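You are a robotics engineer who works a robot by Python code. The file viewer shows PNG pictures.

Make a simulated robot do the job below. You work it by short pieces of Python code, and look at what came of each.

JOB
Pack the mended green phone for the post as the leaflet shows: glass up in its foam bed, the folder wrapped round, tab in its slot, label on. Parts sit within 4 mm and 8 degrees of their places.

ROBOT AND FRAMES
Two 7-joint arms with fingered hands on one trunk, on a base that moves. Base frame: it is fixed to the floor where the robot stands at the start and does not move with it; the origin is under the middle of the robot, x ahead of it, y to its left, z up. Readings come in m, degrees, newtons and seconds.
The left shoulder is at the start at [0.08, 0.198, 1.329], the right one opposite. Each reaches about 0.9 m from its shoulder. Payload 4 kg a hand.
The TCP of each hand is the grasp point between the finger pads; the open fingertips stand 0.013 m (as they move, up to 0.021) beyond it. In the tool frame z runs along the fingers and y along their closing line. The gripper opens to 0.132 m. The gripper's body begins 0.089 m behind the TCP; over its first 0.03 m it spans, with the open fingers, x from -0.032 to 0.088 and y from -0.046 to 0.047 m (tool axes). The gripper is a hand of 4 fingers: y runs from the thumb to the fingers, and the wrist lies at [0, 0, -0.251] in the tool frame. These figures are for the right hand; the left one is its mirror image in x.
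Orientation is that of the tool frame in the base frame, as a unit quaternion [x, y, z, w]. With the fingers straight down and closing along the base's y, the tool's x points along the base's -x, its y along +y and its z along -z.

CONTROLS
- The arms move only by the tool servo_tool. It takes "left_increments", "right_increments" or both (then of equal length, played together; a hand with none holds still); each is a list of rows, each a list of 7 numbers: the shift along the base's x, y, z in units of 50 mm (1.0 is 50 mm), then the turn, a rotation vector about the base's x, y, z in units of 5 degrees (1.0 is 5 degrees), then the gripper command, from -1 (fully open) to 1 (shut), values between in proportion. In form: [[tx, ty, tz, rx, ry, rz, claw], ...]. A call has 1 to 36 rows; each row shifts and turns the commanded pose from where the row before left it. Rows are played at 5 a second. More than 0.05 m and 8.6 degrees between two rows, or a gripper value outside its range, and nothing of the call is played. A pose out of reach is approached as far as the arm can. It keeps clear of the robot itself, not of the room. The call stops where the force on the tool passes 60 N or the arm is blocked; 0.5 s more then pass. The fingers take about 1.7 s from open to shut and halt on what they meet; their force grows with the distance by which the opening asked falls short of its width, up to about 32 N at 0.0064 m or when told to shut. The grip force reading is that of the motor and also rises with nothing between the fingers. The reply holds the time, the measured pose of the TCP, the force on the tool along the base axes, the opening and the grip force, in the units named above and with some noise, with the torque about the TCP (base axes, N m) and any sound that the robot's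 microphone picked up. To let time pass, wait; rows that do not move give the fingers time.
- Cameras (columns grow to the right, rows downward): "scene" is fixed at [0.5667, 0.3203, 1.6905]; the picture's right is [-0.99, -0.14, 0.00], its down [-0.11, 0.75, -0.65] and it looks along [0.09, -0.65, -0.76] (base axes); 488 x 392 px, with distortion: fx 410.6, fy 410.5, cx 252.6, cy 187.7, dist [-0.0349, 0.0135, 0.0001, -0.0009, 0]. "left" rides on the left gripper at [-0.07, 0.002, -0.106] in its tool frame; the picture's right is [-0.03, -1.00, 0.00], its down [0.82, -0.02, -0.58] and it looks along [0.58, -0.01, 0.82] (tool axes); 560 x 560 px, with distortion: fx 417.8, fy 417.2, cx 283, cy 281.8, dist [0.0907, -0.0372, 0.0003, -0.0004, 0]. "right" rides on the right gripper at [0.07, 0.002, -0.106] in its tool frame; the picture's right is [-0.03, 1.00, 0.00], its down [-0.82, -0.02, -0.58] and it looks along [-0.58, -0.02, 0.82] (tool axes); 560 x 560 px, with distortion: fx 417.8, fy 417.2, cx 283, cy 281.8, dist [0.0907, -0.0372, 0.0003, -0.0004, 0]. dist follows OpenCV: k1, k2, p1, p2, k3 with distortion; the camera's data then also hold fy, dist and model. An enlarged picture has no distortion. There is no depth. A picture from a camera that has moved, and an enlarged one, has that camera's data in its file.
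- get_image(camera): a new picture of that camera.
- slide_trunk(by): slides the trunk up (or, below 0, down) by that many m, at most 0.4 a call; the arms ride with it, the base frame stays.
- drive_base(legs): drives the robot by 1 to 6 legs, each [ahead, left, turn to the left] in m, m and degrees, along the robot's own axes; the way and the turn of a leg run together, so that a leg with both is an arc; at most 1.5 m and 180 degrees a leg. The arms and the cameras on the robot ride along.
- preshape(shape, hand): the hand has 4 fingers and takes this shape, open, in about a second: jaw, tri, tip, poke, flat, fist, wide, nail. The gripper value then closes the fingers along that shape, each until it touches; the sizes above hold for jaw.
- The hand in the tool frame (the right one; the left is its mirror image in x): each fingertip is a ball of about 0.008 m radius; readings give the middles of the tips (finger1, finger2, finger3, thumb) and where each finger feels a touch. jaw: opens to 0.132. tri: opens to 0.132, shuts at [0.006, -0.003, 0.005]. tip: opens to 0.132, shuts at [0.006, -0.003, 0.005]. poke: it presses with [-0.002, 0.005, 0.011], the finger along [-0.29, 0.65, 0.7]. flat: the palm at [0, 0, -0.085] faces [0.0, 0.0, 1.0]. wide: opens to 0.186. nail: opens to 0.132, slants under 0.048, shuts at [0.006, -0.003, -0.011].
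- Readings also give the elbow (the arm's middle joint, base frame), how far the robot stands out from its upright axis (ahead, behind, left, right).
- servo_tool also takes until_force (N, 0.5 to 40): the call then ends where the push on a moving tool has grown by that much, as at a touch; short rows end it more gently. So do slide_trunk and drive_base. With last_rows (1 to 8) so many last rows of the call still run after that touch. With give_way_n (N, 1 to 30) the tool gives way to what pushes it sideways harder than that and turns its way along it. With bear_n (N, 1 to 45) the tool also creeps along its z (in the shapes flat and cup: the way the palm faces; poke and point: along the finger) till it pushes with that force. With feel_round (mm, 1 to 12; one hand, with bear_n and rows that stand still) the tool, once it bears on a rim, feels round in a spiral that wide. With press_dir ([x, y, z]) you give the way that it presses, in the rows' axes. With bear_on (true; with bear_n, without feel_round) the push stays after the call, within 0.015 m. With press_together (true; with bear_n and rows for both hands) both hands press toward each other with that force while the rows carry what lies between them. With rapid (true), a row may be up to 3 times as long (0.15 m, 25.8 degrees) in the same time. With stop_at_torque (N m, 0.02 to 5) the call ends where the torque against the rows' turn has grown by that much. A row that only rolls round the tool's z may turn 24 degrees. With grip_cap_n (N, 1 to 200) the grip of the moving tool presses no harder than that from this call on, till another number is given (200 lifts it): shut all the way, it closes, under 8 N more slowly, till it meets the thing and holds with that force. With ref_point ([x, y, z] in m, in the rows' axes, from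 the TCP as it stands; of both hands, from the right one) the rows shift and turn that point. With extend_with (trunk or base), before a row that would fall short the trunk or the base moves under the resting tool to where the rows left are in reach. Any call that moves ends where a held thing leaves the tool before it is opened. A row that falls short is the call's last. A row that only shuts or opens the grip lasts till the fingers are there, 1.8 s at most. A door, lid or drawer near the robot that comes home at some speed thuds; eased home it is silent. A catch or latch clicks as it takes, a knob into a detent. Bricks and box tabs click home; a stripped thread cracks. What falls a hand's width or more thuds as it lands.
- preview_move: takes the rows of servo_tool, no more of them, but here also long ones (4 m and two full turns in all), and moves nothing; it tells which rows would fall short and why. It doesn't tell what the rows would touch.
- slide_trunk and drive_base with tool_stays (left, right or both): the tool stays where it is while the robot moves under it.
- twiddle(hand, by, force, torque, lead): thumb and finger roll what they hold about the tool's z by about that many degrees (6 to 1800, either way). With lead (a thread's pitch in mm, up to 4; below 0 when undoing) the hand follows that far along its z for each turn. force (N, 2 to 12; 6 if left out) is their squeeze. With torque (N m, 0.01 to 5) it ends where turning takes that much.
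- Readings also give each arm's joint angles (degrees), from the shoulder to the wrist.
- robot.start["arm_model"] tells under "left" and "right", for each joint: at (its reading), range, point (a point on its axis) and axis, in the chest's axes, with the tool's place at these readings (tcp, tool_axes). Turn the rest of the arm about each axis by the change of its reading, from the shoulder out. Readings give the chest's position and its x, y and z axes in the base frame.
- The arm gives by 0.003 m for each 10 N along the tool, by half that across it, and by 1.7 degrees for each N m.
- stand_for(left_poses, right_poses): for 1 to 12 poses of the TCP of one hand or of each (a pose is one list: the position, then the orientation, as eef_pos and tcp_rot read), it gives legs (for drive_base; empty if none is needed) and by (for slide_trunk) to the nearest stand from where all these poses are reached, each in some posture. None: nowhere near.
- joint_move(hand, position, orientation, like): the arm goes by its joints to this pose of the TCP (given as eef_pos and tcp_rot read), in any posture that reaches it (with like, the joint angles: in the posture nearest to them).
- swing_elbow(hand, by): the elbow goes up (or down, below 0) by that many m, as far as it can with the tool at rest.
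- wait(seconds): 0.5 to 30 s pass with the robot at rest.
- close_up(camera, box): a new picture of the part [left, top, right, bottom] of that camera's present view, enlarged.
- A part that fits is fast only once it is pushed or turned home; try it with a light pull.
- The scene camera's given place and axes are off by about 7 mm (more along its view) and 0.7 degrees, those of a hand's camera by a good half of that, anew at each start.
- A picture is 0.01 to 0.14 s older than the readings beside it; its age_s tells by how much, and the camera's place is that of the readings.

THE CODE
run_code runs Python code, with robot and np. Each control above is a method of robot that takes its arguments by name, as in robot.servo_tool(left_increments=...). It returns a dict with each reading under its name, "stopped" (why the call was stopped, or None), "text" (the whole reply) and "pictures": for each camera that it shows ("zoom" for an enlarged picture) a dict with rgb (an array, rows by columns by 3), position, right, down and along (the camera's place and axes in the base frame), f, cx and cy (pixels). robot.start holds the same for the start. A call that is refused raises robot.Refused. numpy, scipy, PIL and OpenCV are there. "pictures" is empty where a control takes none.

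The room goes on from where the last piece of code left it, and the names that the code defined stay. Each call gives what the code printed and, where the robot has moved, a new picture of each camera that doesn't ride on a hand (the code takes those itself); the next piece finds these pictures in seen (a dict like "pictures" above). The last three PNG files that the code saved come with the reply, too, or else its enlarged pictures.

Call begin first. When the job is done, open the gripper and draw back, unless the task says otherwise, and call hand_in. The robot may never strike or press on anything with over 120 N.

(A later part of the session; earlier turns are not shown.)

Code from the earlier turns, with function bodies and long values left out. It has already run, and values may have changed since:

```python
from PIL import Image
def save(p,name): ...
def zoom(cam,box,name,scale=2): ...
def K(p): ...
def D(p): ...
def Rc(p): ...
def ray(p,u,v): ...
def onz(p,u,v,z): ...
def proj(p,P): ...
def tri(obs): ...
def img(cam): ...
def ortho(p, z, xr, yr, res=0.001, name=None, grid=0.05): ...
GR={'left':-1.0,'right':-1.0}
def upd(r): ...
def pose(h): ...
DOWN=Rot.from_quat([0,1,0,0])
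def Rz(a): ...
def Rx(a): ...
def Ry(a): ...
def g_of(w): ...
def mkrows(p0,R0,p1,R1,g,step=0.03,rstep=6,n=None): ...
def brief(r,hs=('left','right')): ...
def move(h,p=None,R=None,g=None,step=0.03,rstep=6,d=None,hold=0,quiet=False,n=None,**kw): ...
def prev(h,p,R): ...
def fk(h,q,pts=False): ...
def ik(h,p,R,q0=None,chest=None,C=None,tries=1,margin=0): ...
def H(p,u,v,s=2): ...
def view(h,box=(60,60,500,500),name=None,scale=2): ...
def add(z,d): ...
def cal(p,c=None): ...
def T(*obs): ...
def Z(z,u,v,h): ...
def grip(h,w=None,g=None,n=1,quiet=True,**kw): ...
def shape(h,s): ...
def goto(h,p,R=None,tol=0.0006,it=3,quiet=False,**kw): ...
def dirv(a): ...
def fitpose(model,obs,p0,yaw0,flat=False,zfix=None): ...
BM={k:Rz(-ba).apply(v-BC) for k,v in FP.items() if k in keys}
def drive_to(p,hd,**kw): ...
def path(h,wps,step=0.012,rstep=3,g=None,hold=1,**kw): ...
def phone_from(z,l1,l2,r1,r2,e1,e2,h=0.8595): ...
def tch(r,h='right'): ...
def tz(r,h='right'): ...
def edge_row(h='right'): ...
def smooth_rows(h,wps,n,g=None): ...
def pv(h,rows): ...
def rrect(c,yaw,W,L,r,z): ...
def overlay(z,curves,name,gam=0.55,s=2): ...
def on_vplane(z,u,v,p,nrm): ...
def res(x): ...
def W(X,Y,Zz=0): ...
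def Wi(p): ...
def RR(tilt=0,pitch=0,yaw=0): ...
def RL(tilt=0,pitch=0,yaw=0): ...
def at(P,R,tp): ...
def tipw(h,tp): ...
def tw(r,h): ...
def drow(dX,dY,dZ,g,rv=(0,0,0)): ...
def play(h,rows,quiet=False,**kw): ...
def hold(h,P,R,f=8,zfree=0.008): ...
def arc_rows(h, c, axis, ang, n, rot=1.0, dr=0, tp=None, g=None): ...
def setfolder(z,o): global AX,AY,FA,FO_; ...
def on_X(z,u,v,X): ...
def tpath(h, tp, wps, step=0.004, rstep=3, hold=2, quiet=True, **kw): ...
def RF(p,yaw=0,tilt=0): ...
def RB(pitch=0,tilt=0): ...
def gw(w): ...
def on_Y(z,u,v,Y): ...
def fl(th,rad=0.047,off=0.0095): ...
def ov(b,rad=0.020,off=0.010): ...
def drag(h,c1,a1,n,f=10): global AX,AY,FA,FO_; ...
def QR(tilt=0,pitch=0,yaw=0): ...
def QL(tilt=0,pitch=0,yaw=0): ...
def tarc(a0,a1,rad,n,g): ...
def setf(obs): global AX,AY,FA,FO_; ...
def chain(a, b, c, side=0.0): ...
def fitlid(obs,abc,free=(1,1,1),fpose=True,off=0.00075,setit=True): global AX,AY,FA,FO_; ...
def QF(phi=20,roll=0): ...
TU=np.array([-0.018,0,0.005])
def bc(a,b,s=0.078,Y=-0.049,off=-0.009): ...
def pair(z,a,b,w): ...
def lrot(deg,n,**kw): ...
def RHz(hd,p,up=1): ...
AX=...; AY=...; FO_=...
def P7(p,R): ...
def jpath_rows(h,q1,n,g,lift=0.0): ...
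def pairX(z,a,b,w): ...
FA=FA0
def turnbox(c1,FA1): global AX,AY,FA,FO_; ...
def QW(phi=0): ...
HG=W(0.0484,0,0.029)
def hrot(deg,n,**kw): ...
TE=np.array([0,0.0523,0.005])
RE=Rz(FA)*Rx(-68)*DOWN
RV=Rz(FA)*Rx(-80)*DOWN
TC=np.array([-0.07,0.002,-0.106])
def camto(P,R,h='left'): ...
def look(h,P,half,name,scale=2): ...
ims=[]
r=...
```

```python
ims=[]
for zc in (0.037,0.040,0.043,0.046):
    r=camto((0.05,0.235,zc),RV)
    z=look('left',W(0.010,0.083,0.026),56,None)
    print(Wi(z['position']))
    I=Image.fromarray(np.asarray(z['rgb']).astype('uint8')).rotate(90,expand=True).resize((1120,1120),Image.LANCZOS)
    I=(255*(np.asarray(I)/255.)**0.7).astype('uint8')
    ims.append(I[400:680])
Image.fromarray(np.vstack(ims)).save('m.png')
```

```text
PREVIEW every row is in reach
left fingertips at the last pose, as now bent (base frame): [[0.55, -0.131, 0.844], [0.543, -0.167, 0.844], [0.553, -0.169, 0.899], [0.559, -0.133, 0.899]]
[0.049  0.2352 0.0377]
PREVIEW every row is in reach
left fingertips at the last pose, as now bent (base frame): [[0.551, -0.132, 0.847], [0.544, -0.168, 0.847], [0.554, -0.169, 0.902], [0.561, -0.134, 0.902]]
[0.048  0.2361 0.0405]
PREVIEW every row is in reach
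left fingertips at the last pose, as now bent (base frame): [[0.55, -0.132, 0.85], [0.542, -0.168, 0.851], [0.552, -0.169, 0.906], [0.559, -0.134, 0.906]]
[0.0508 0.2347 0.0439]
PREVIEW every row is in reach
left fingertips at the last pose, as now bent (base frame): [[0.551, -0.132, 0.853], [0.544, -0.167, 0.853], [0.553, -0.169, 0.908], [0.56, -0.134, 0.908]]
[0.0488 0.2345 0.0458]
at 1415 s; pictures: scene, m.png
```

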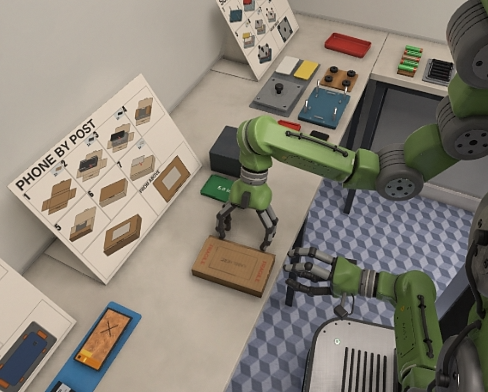

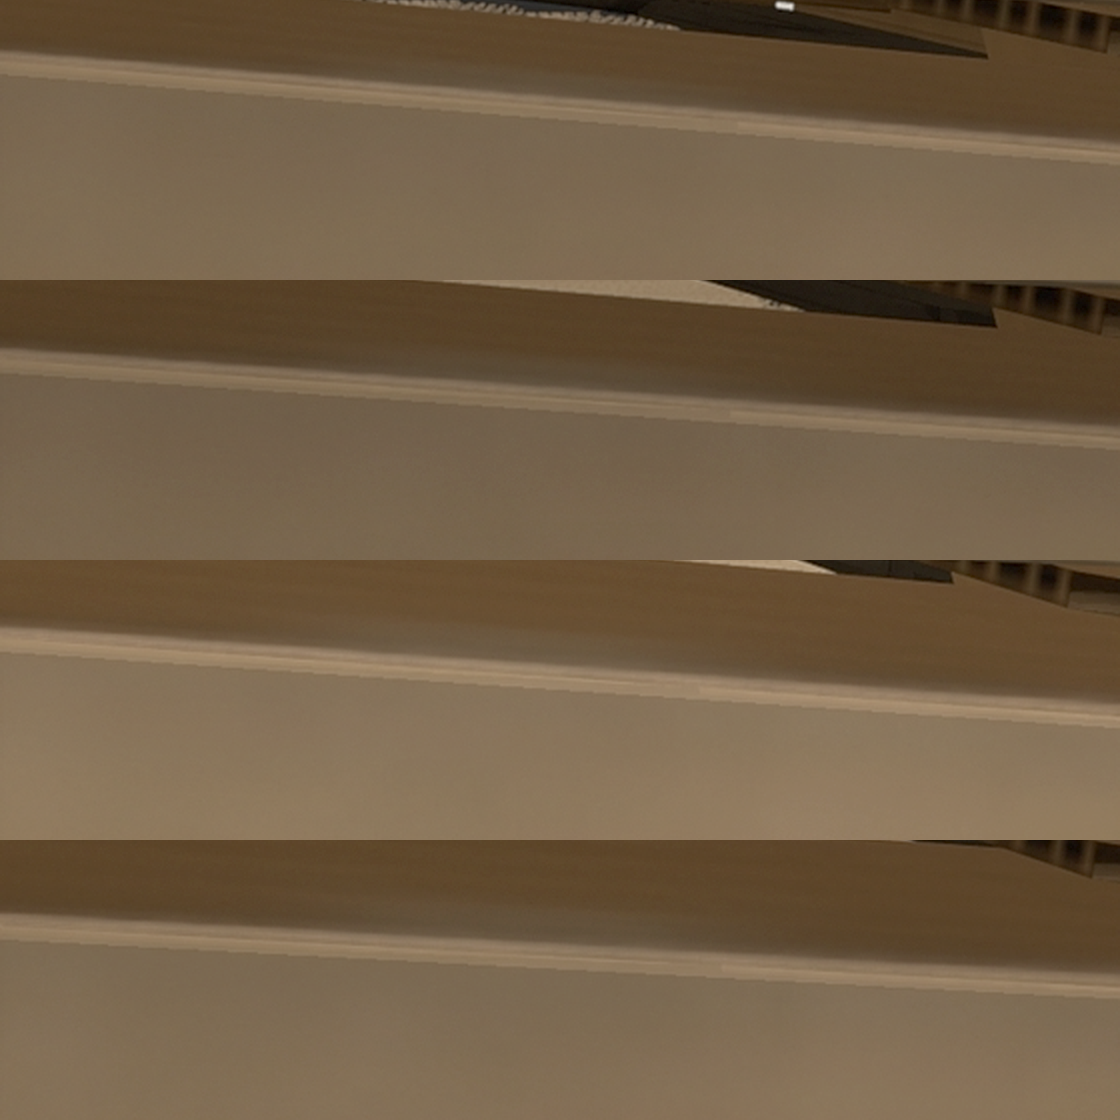

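```python
ims=[];ZG=[]
for zc in (0.046,0.043,0.040,0.037):
    r=camto((0.05,0.235,zc),RV)
    z=look('left',W(0.008,0.083,0.030),50,None);ZG.append(z)
    print(Wi(z['position']))
    I=Image.fromarray(np.asarray(z['rgb']).astype('uint8')).rotate(90,expand=True).resize((1120,1120),Image.LANCZOS)
    I=(255*(np.asarray(I)/255.)**0.7).astype('uint8')
    ims.append(I[390:670])
Image.fromarray(np.vstack(ims)).save('m.png')
```

```text
PREVIEW every row is in reach
left fingertips at the last pose, as now bent (base frame): [[0.55, -0.132, 0.853], [0.543, -0.168, 0.853], [0.552, -0.17, 0.908], [0.559, -0.134, 0.908]]
[0.051  0.236  0.0463]
PREVIEW every row is in reach
left fingertips at the last pose, as now bent (base frame): [[0.549, -0.132, 0.85], [0.542, -0.168, 0.85], [0.552, -0.169, 0.905], [0.558, -0.134, 0.905]]
[0.0492 0.2351 0.0439]
PREVIEW every row is in reach
left fingertips at the last pose, as now bent (base frame): [[0.551, -0.131, 0.846], [0.544, -0.167, 0.846], [0.553, -0.168, 0.901], [0.56, -0.133, 0.901]]
[0.0489 0.2376 0.0415]
PREVIEW every row is in reach
left fingertips at the last pose, as now bent (base frame): [[0.55, -0.131, 0.844], [0.544, -0.167, 0.844], [0.553, -0.168, 0.899], [0.56, -0.133, 0.899]]
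[0.0479 0.2352 0.0361]
at 1425 s; pictures: scene, m.png
```

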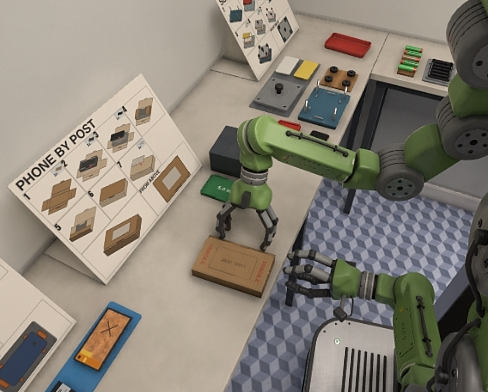

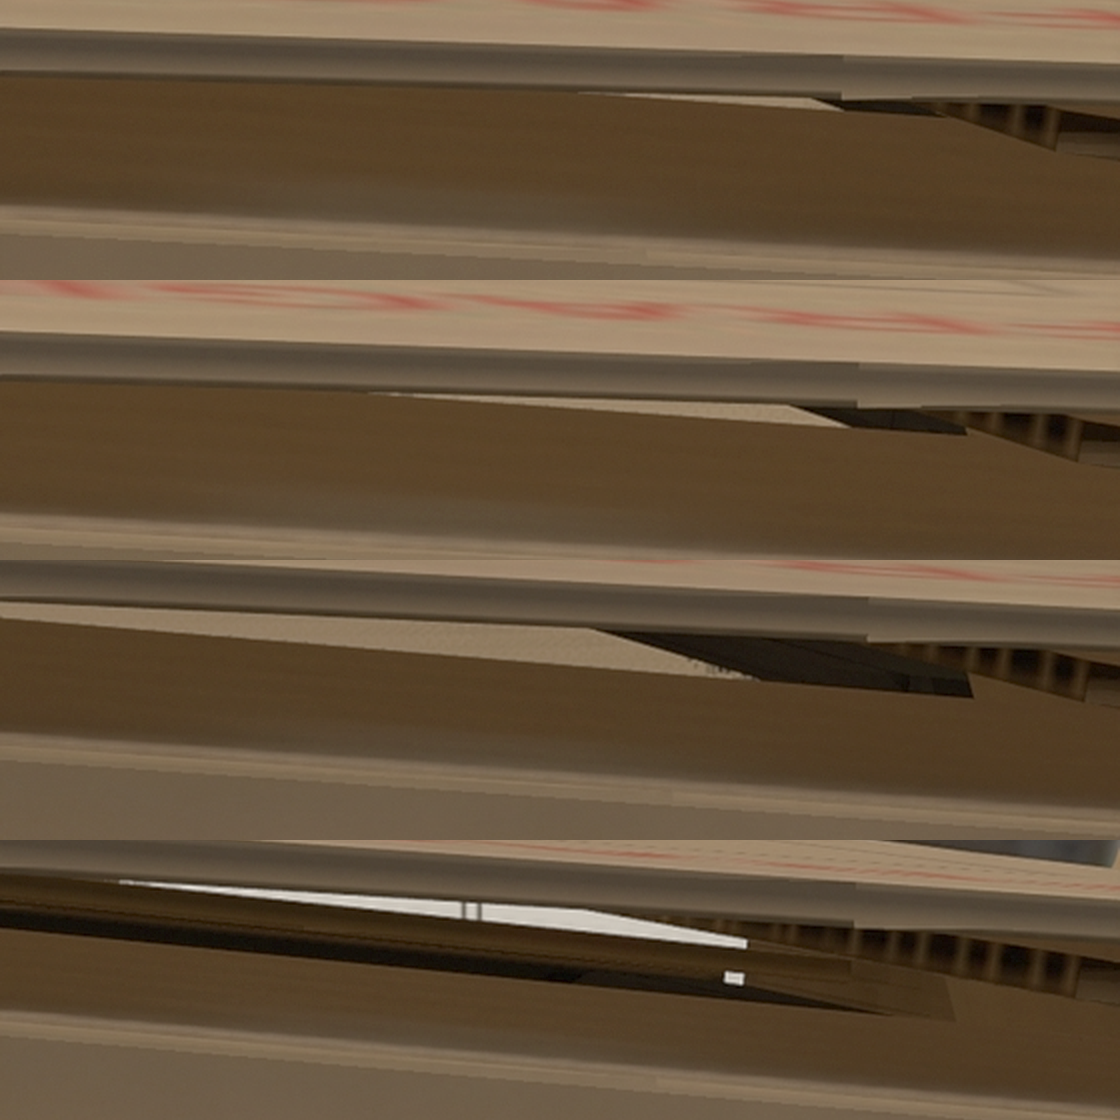

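```python
ims=[]
for zc in (0.030,0.026,0.022,0.018):
    r=camto((0.045,0.24,zc),RV)
    z=look('left',W(0.008,0.083,0.030),75,None);ZG.append(z)
    print(Wi(z['position']))
    I=Image.fromarray(np.asarray(z['rgb']).astype('uint8')).rotate(90,expand=True).resize((1120,1120),Image.LANCZOS)
    I=(255*(np.asarray(I)/255.)**0.6).astype('uint8')
    ims.append(I[420:700])
Image.fromarray(np.vstack(ims)).save('m.png')
```

```text
PREVIEW every row is in reach
left fingertips at the last pose, as now bent (base frame): [[0.545, -0.135, 0.837], [0.538, -0.171, 0.838], [0.548, -0.172, 0.893], [0.555, -0.137, 0.892]]
[0.0441 0.2403 0.0315]
PREVIEW every row is in reach
left fingertips at the last pose, as now bent (base frame): [[0.543, -0.136, 0.832], [0.536, -0.171, 0.832], [0.546, -0.173, 0.887], [0.553, -0.138, 0.887]]
[0.0445 0.2409 0.026 ]
PREVIEW every row is in reach
left fingertips at the last pose, as now bent (base frame): [[0.544, -0.135, 0.828], [0.537, -0.17, 0.828], [0.546, -0.172, 0.883], [0.553, -0.137, 0.883]]
[0.0444 0.2399 0.0219]
PREVIEW every row is in reach
left fingertips at the last pose, as now bent (base frame): [[0.544, -0.137, 0.824], [0.537, -0.172, 0.824], [0.546, -0.174, 0.879], [0.553, -0.138, 0.879]]
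[0.0432 0.239  0.0176]
at 1435 s; pictures: scene, m.png
```

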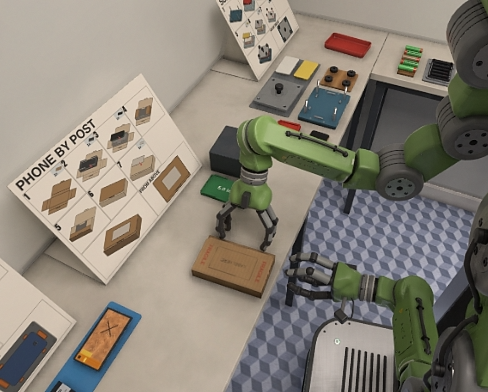

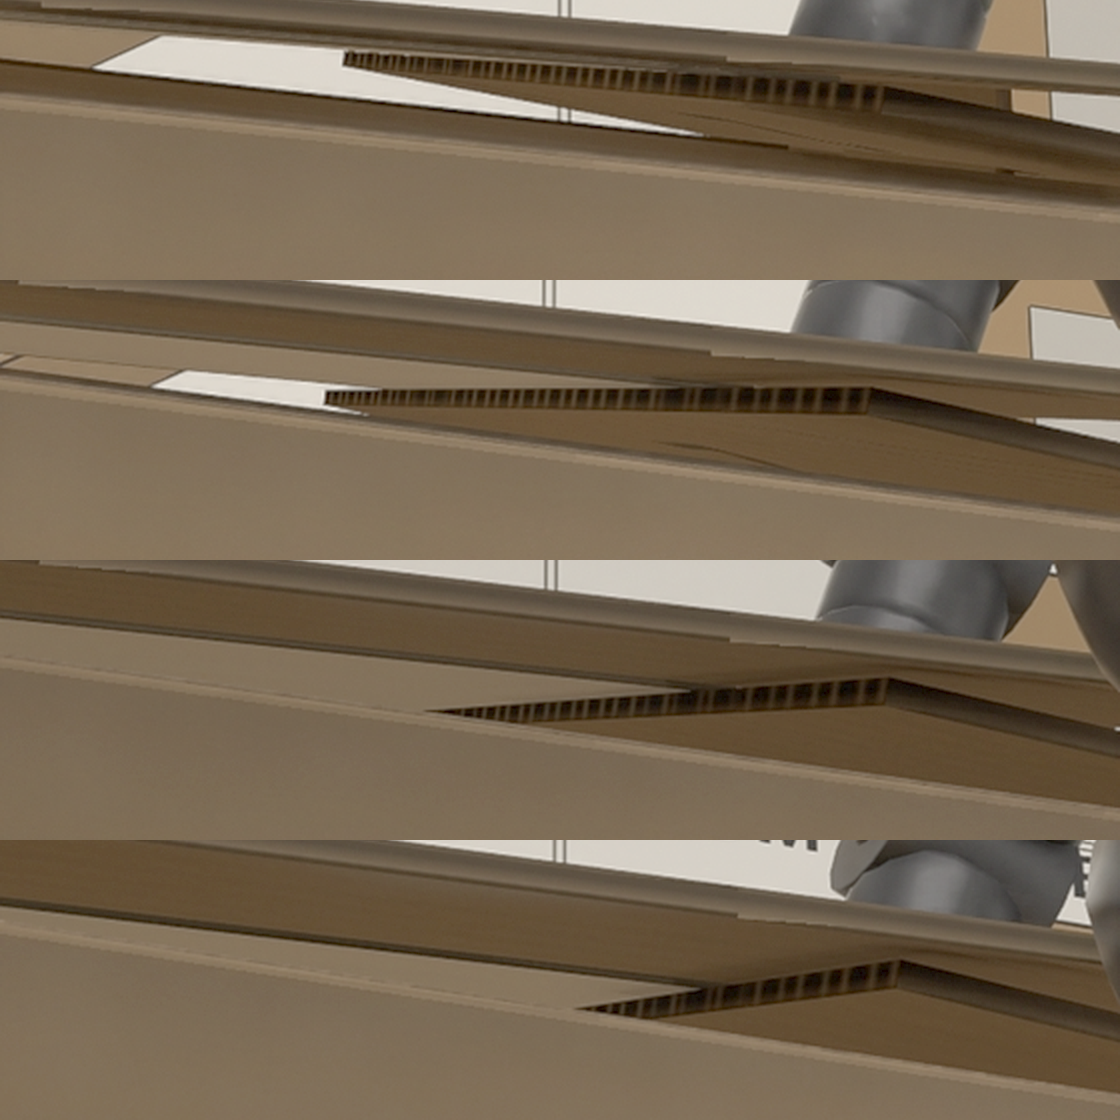

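```python
RE=Rz(FA)*Rx(-80)*DOWN
r=move('left',d=[0,0,0.07],step=0.015,quiet=True)
r=grip('left',0.09,n=2)
r=goto('left',at(W(0.012,0.115,0.040),RE,TE),RE,quiet=True,step=0.01);tw(r,'left')
r=goto('left',at(W(0.012,0.097,0.0315),RE,TE),RE,quiet=True,step=0.005,it=4);tw(r,'left')
r=play('left',[[0]*6+[GR['left']]]*16,bear_n=3,press_dir=list(-AY),quiet=True);tw(r,'left');tw(r,'right');print([l for l in r['text'].split('\n') if 'heard' in l])
zl=view('left',(60,160,260,420),'l.png');zs=zoom('scene',[230,240,310,304],'s.png')
```

```text
tips [[30.4, 114.0, 38.9], [-5.9, 114.1, 38.6], [-4.8, 96.8, 143.0], [31.6, 96.7, 143.7]]
  touch [None, None, None, None] F [0.0, 0.5, 0.0]
  tips [[28.7, 96.3, 31.7], [-7.6, 96.7, 31.4], [-6.6, 78.8, 135.8], [29.8, 78.4, 136.4]]
  touch [None, None, None, None] F [0.6, 0.0, -0.1]
  tips [[28.9, 88.2, 31.9], [-7.0, 89.2, 31.3], [-6.1, 70.0, 135.0], [30.3, 69.6, 135.6]]
  touch [[28.8, 81.3, 29.5], [-7.7, 82.0, 30.9], None, None] F [-0.51, 0.26, 0.29]
  tips [[-83.8, 50.5, 17.8], [-51.0, 51.0, 31.8], [-51.0, -49.9, 32.7], [-84.0, -49.8, 19.1]]
  touch [None, [-42.5, 53.7, 25.7], [-45.1, -52.6, 24.5], None] F [0.01, -1.97, 11.92]
[]
at 1449 s; pictures: scene, l.png, s.png
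```

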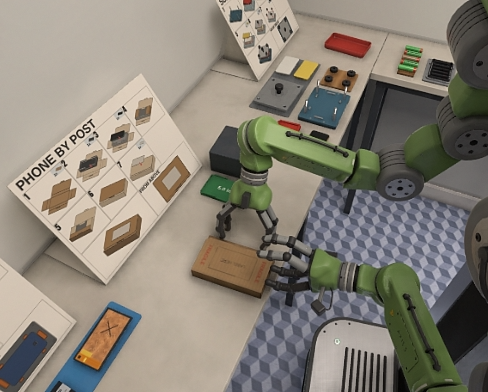

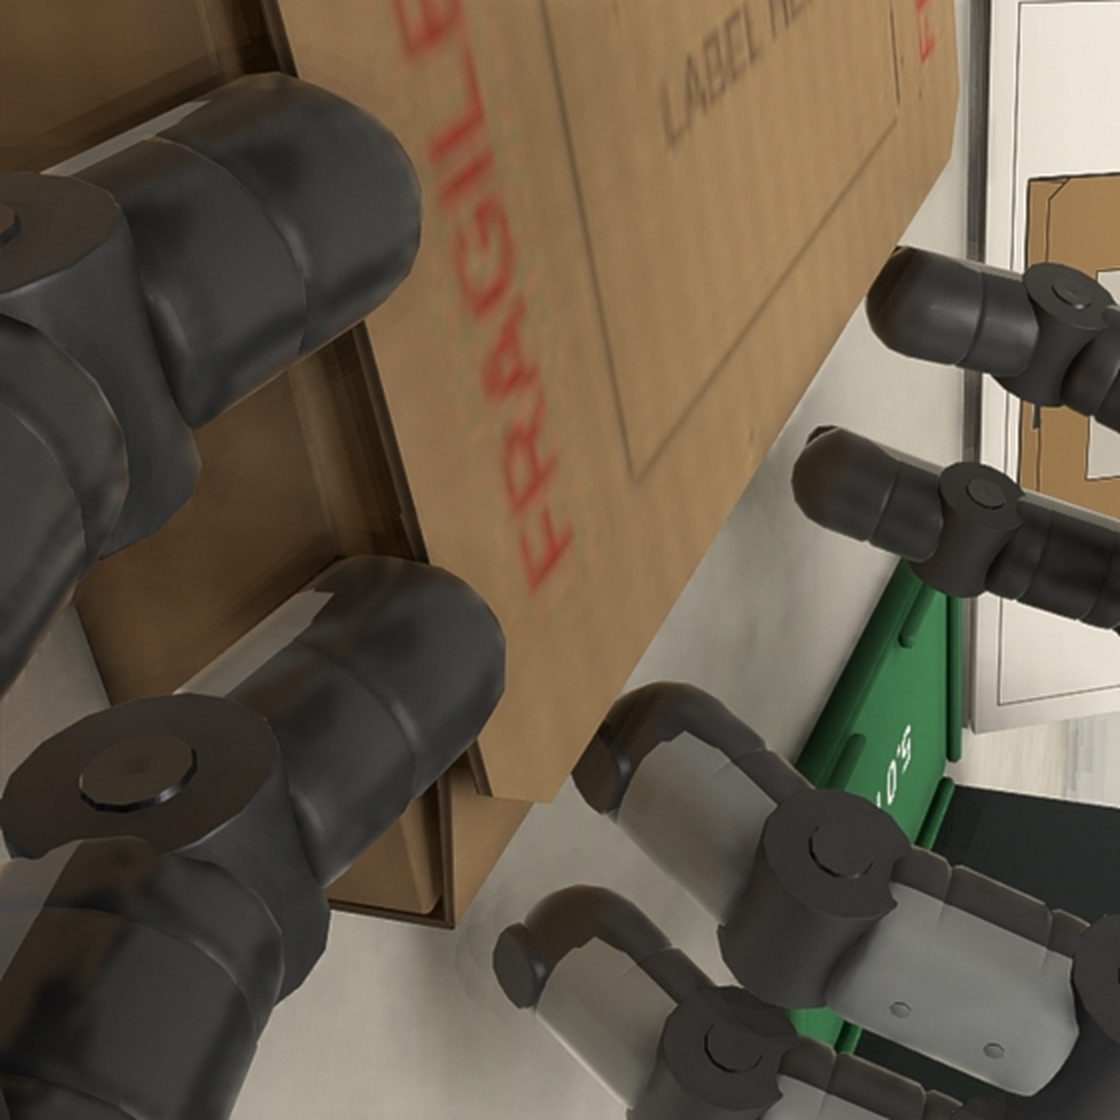

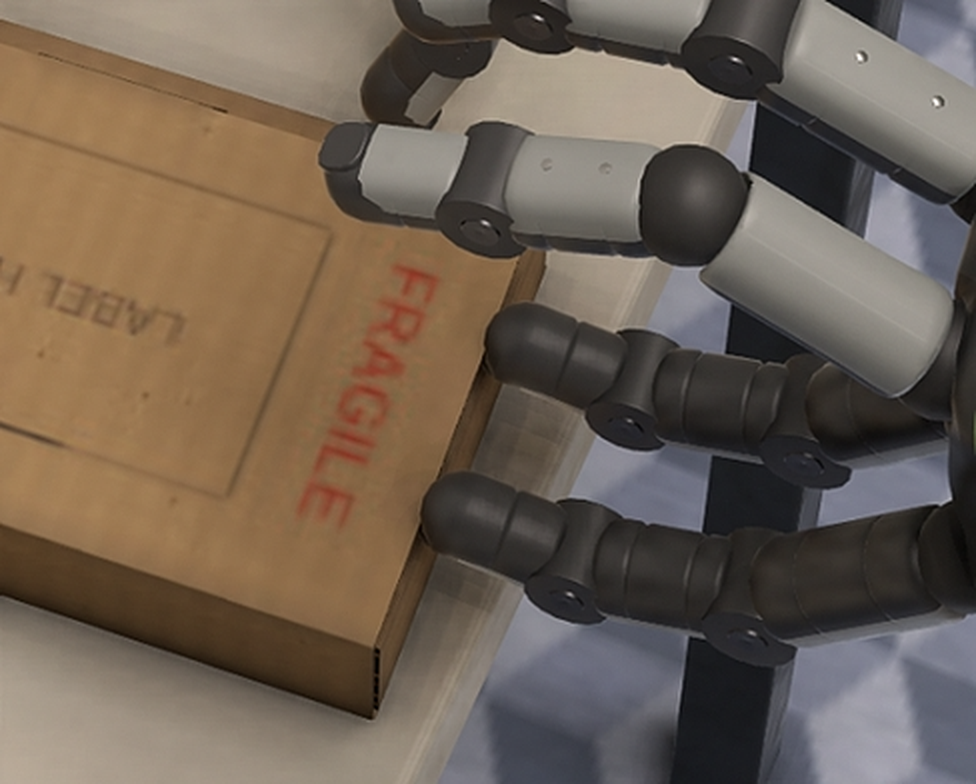

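```python
r=play('left',[[0]*6+[GR['left']]]*8,bear_n=4,press_dir=list(-AY),quiet=True);tw(r,'left')
for i in range(4):
    r=hrot(1.5,3,bear_n=4,press_dir=list(-AY))
    if r['stopped'] or abs(r['left_mean force'][2])>8: break
zl=view('left',(60,160,260,420),'l.png');zr=view('right',(100,200,460,460),'r.png')
```

```text
tips [[30.4, 87.1, 32.0], [-5.5, 88.2, 31.4], [-4.4, 69.4, 135.2], [32.0, 69.0, 135.7]]
  touch [[31.7, 80.3, 29.9], [-6.7, 81.2, 31.3], None, None] F [-3.45, 0.96, 0.59]
  tips [[28.8, 86.9, 33.0], [-7.1, 87.9, 33.4], [-3.3, 69.0, 137.1], [33.1, 68.5, 136.7]]
  touch [[28.9, 79.9, 30.1], [-7.7, 81.0, 32.0], None, None] F [-3.11, 0.78, 0.07]
  tips [[-84.1, 50.3, 17.7], [-51.1, 51.3, 32.4], [-51.3, -50.1, 32.6], [-84.3, -50.0, 19.0]]
  touch [None, [-42.7, 52.8, 25.3], [-45.0, -53.0, 25.7], None] F [1.24, -1.57, 11.31]
0.09 0.0 [] None
  tips [[30.0, 86.8, 32.0], [-5.8, 87.7, 33.3], [0.7, 68.9, 136.9], [37.1, 68.5, 135.5]]
  touch [[30.1, 80.0, 28.8], [-6.5, 81.1, 30.8], None, None] F [-3.89, 1.14, -0.17]
  tips [[-84.0, 50.3, 17.8], [-51.1, 51.3, 32.5], [-51.4, -50.1, 32.7], [-84.4, -50.0, 19.1]]
  touch [None, [-42.1, 53.2, 25.4], [-45.0, -52.9, 25.0], None] F [1.38, -1.85, 11.41]
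0.0898 0.1 ['heard: click, click'] None
  tips [[29.7, 86.4, 32.9], [-6.0, 88.1, 33.2], [2.6, 68.3, 138.4], [39.0, 67.9, 136.2]]
  touch [[29.3, 80.6, 28.8], [-8.7, 80.0, 30.2], None, None] F [-2.67, 1.37, -0.99]
  tips [[-85.7, 50.5, 17.8], [-52.7, 51.6, 32.4], [-52.2, -50.1, 31.7], [-86.1, -49.7, 19.7]]
  touch [None, [-44.2, 54.3, 25.2], [-46.7, -52.3, 26.9], None] F [0.14, -2.86, 12.39]
0.0902 0.0 ['heard: click, click'] None
  tips [[31.0, 84.8, 33.5], [-4.7, 86.5, 34.6], [6.4, 66.9, 139.6], [42.7, 66.4, 136.5]]
  touch [[29.7, 78.4, 30.0], [-7.8, 78.9, 32.9], None, None] F [-3.08, 2.44, -2.57]
  tips [[-84.5, 50.5, 17.1], [-51.6, 50.5, 31.7], [-51.6, -51.2, 33.4], [-84.6, -50.7, 19.8]]
  touch [None, [-43.3, 52.3, 24.7], [-43.8, -52.9, 27.5], None] F [0.67, -2.32, 10.91]
0.0905 0.0 [] None
at 1458 s; pictures: scene, l.png, r.png
```

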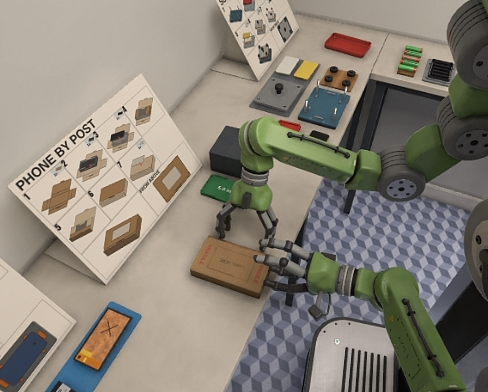

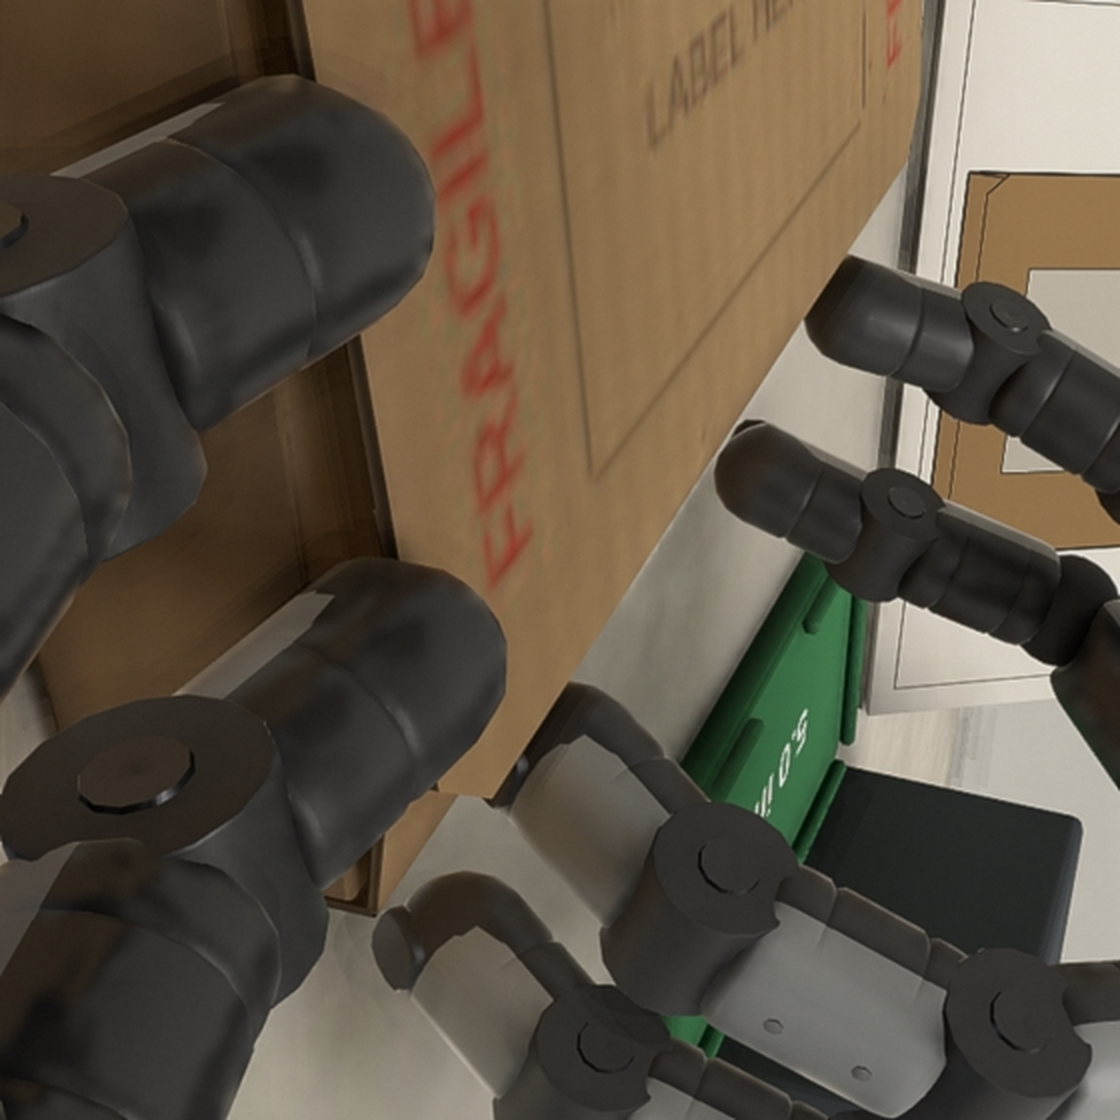

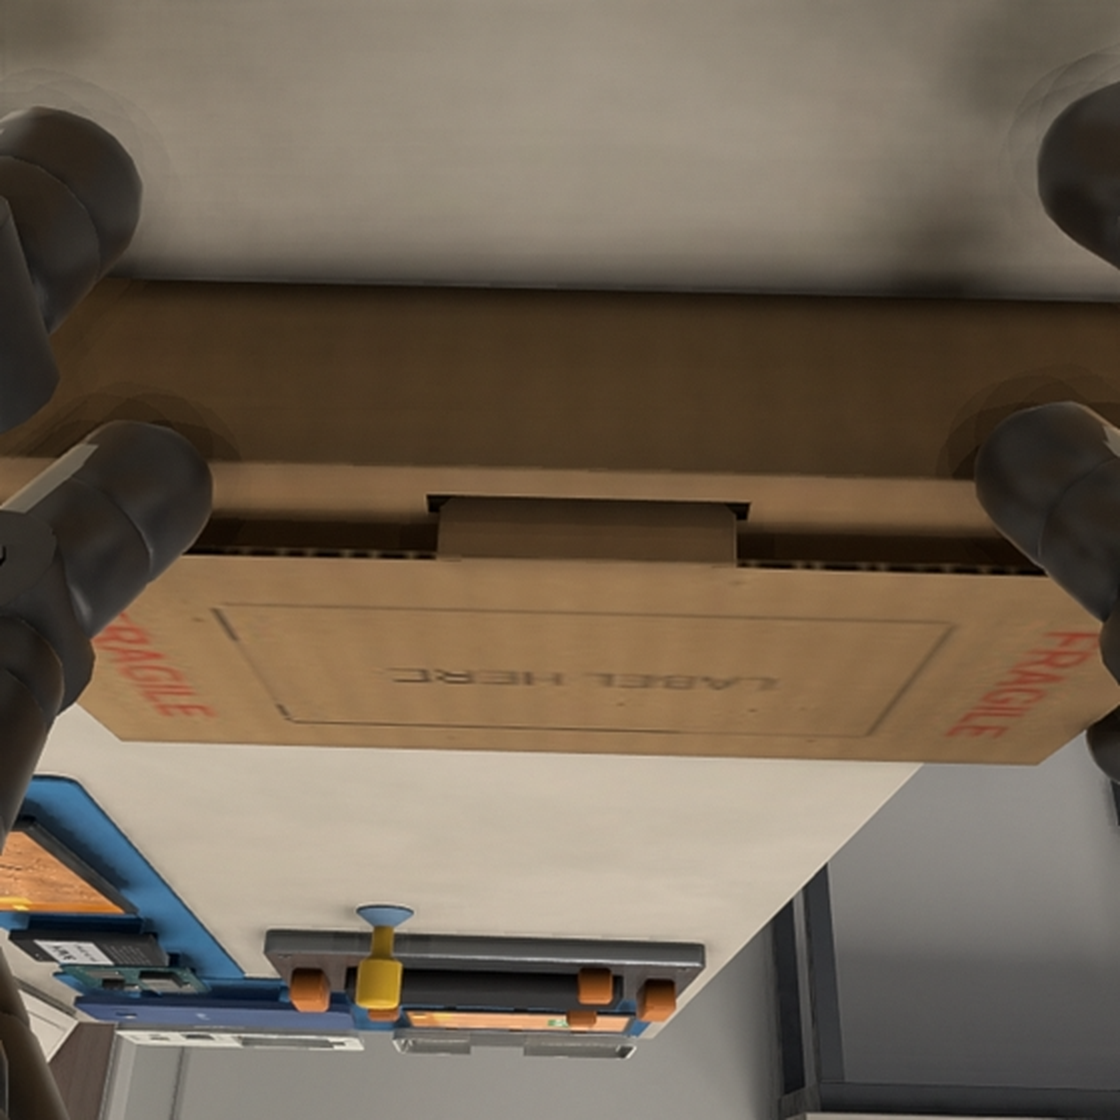

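```python
r=move('left',d=list(0.003*AY+[0,0,-0.002]),step=0.001,quiet=True,hold=2);tw(r,'left');print([l for l in r['text'].split('\n') if 'heard' in l])
r=move('left',d=list(0.015*AY),step=0.003,quiet=True,hold=2);tw(r,'left');tw(r,'right');print([l for l in r['text'].split('\n') if 'heard' in l])
zl=view('left',(0,100,400,500),'l.png');zr=view('right',(100,200,460,460),'r.png')
```

```text
tips [[31.5, 87.5, 29.9], [-4.4, 87.4, 32.3], [7.4, 69.1, 136.5], [43.7, 68.8, 133.3]]
  touch [None, [-8.8, 78.9, 30.2], None, None] F [0.62, 0.78, -3.12]
[]
  tips [[28.7, 103.4, 30.5], [-7.2, 103.4, 33.1], [4.8, 85.6, 137.3], [41.1, 85.1, 134.0]]
  touch [None, None, None, None] F [-0.66, 0.18, -0.03]
  tips [[-84.5, 50.7, 17.1], [-51.4, 51.9, 31.0], [-50.9, -49.3, 34.0], [-84.8, -49.5, 19.4]]
  touch [None, [-42.8, 53.6, 25.2], [-43.8, -52.6, 27.1], None] F [0.1, -2.17, 12.17]
[]
at 1462 s; pictures: scene, l.png, r.png
```

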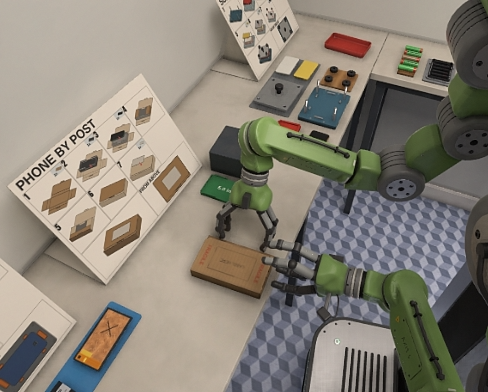

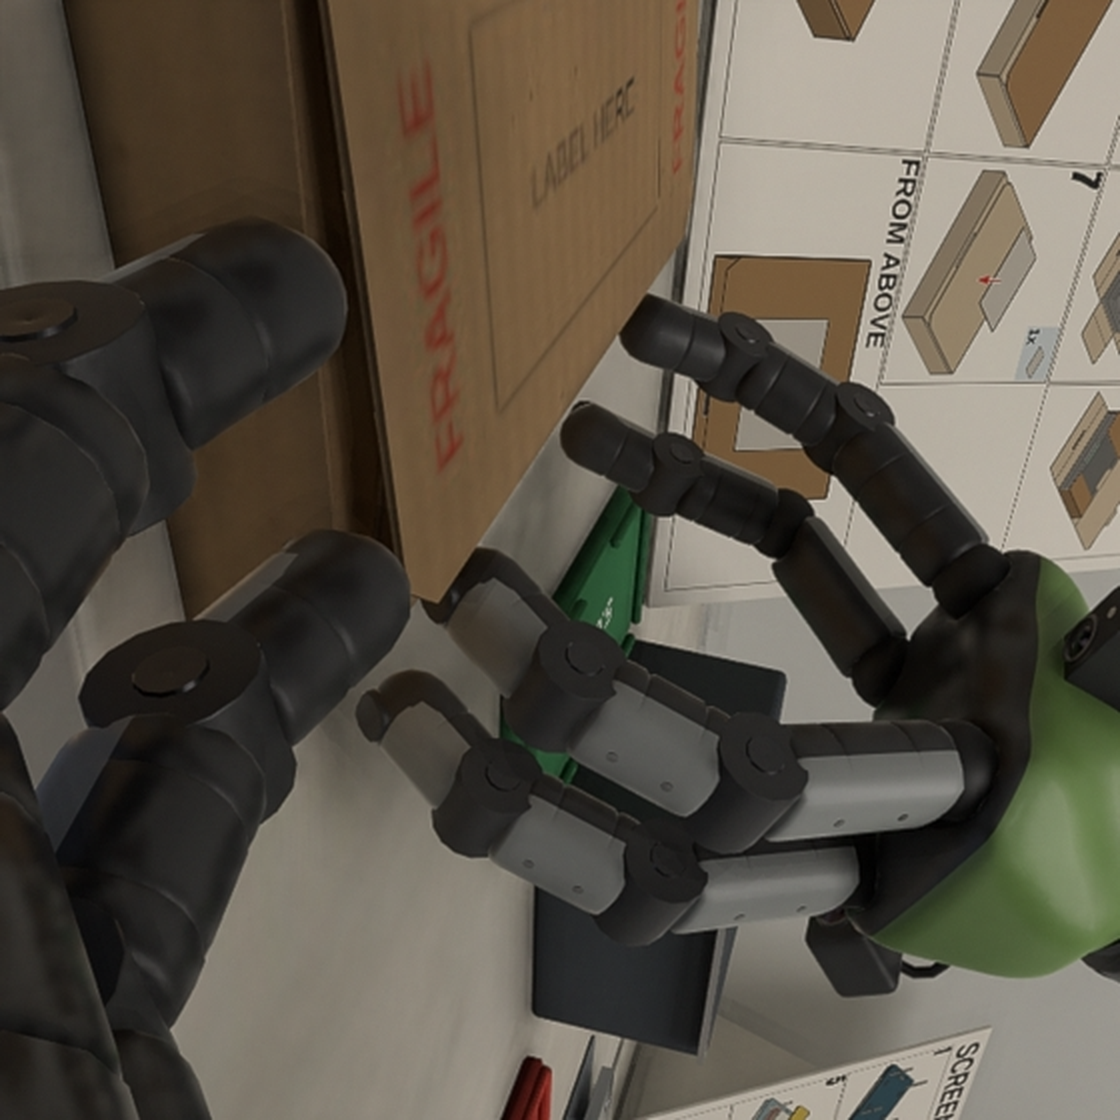

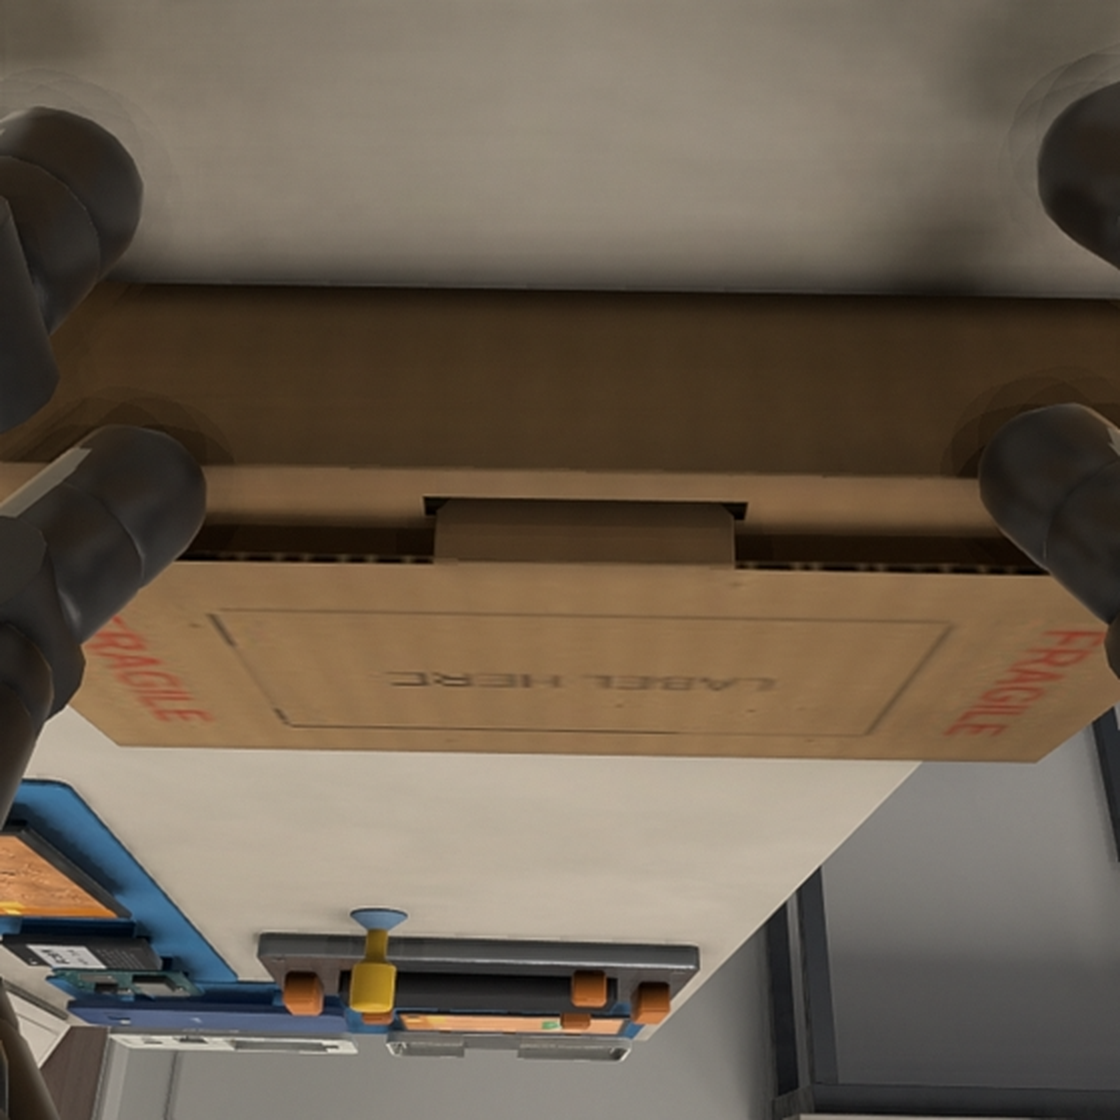

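```python
print(BM)
zs=zoom('scene',[180,222,290,310],'s.png');zs['hand']='scene'
```

```text
{'base_fr': array([-0.0484, -0.0832,  0.    ]), 'base_br': array([ 0.0484, -0.0827,  0.    ]), 'base_bl': array([0.0486, 0.0828, 0.    ]), 'base_fl': array([-0.0486,  0.0831,  0.    ]), 'R_tip_b': array([ 0.045 , -0.1468,  0.    ]), 'R_tip_f': array([-0.0437, -0.1467,  0.    ]), 'L_tip_b': array([0.0442, 0.1462, 0.    ]), 'L_tip_f': array([-0.0442,  0.1464,  0.    ]), 'F_tip_r': array([-0.111 , -0.0789,  0.    ]), 'F_tip_l': array([-0.1113,  0.0785,  0.    ]), 'slot_r_in': array([-0.0804, -0.0195,  0.    ]), 'slot_l_in': array([-0.0807,  0.0195,  0.    ]), 'slot_r_out': array([-0.0843, -0.0195,  0.    ]), 'lid_r1': array([ 0.1614, -0.0828,  0.    ]), 'lid_r2': array([ 0.1695, -0.0747,  0.    ]), 'lid_l1': array([0.1615, 0.0825, 0.    ]), 'lid_l2': array([0.1696, 0.0751, 0.    ]), 'tab_r0': array([ 0.1695, -0.018 ,  0.    ]), 'tab_r2': array([ 0.1804, -0.0139,  0.    ]), 'tab_l0': array([0.1697, 0.0179, 0.    ]), 'bfr': array([-0.0486, -0.083 , -0.0015]), 'bfl': array([-0.0486,  0.083 , -0.0015]), 'cl_bl': array([0.0491, 0.083 , 0.029 ]), 'cl_br': array([ 0.0491, -0.083 ,  0.029 ]), 'cb_fl': array([-0.0484,  0.0838, -0.0008]), 'cb_bl': array([ 0.0484,  0.0838, -0.0008])}
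at 1462 s; pictures: s.png
```

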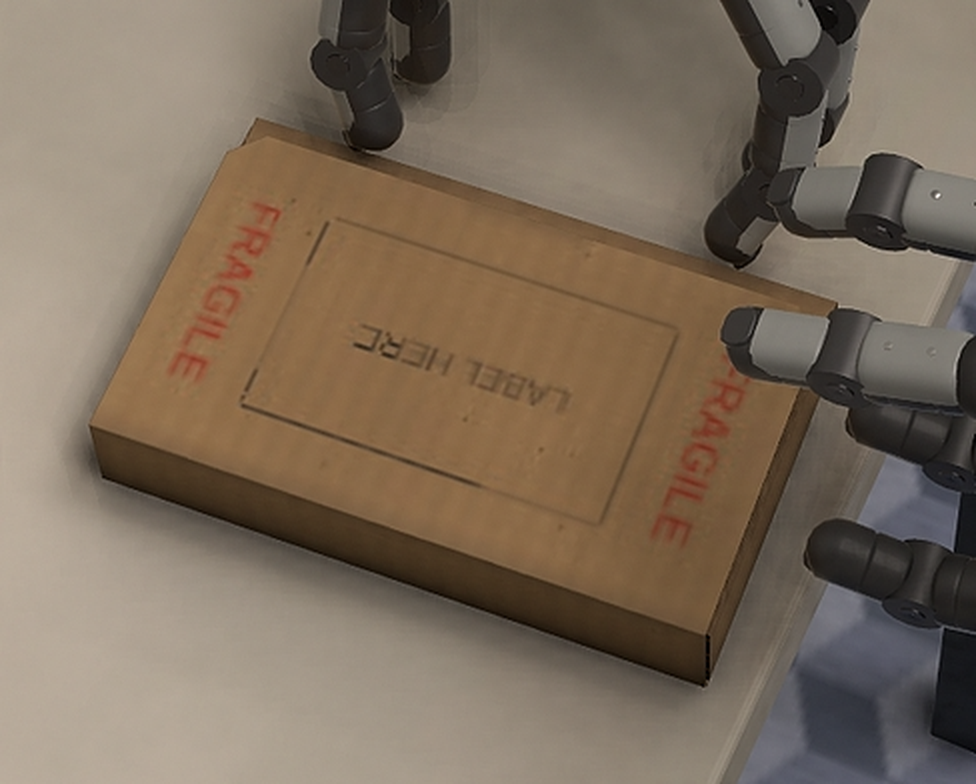

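```python
print(FO_,FA)
for nm,(u,v,h) in dict(cl_br=(90,426,0.029),cl_bl=(706,633,0.029),b_br=(103,477,-0.0015),b_bl=(705,685,-0.0015),t_fr=(257,118,0.026),t_fl=(838,304,0.026)).items():
    print(nm,(Wi(Z(zs,u,v,0.8515+h))*1000).round(1))
```

```text
[ 0.6784 -0.1554  0.8515] 78.90457182779552
cl_br [ 55.7 -85.8  29. ]
cl_bl [60.3 78.9 29. ]
b_br [ 53.5 -87.2  -1.5]
b_bl [59.  78.5 -1.5]
t_fr [-46.1 -83.1  26. ]
t_fl [-39.9  82.3  26. ]
at 1462 s; pictures: none, as the robot has not moved
```

```python
def newframe(dX,dY,dA):
    global FO_,FA,AX,AY,HG
    FO_=W(dX,dY,0);FA=FA+dA;AX=dirv(FA);AY=dirv(FA+90);HG=W(0.0484,0,0.029);print(FO_,FA)
newframe(0.0068,-0.0025,-1.9)
r=move('right',d=[0,0,0.009],step=0.002,quiet=True,hold=1);tw(r,'right');print([l for l in r['text'].split('\n') if 'heard' in l])
r=goto('right',at(W(-0.053,0.002,0.040),QF(15),TU),QF(15),quiet=True,it=3,step=0.004);tw(r,'right')
zs=zoom('scene',[180,222,290,310],'s.png');zs['hand']='scene'
zr=view('right',(100,200,460,460),'r.png')
```

```text
[ 0.6821 -0.1492  0.8515] 77.00457182779552
  tips [[-92.9, 50.5, 21.7], [-59.3, 52.1, 35.4], [-56.2, -47.6, 34.7], [-89.8, -49.7, 21.4]]
  touch [None, None, [-48.8, -49.2, 27.9], None] F [0.2, -0.8, 1.1]
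[]
  tips [[-89.0, 51.3, 30.4], [-54.0, 51.7, 40.0], [-54.1, -49.1, 40.9], [-89.7, -48.9, 30.4]]
  touch [None, None, None, None] F [-0.1, -0.7, 0.5]
at 1468 s; pictures: scene, s.png, r.png
```

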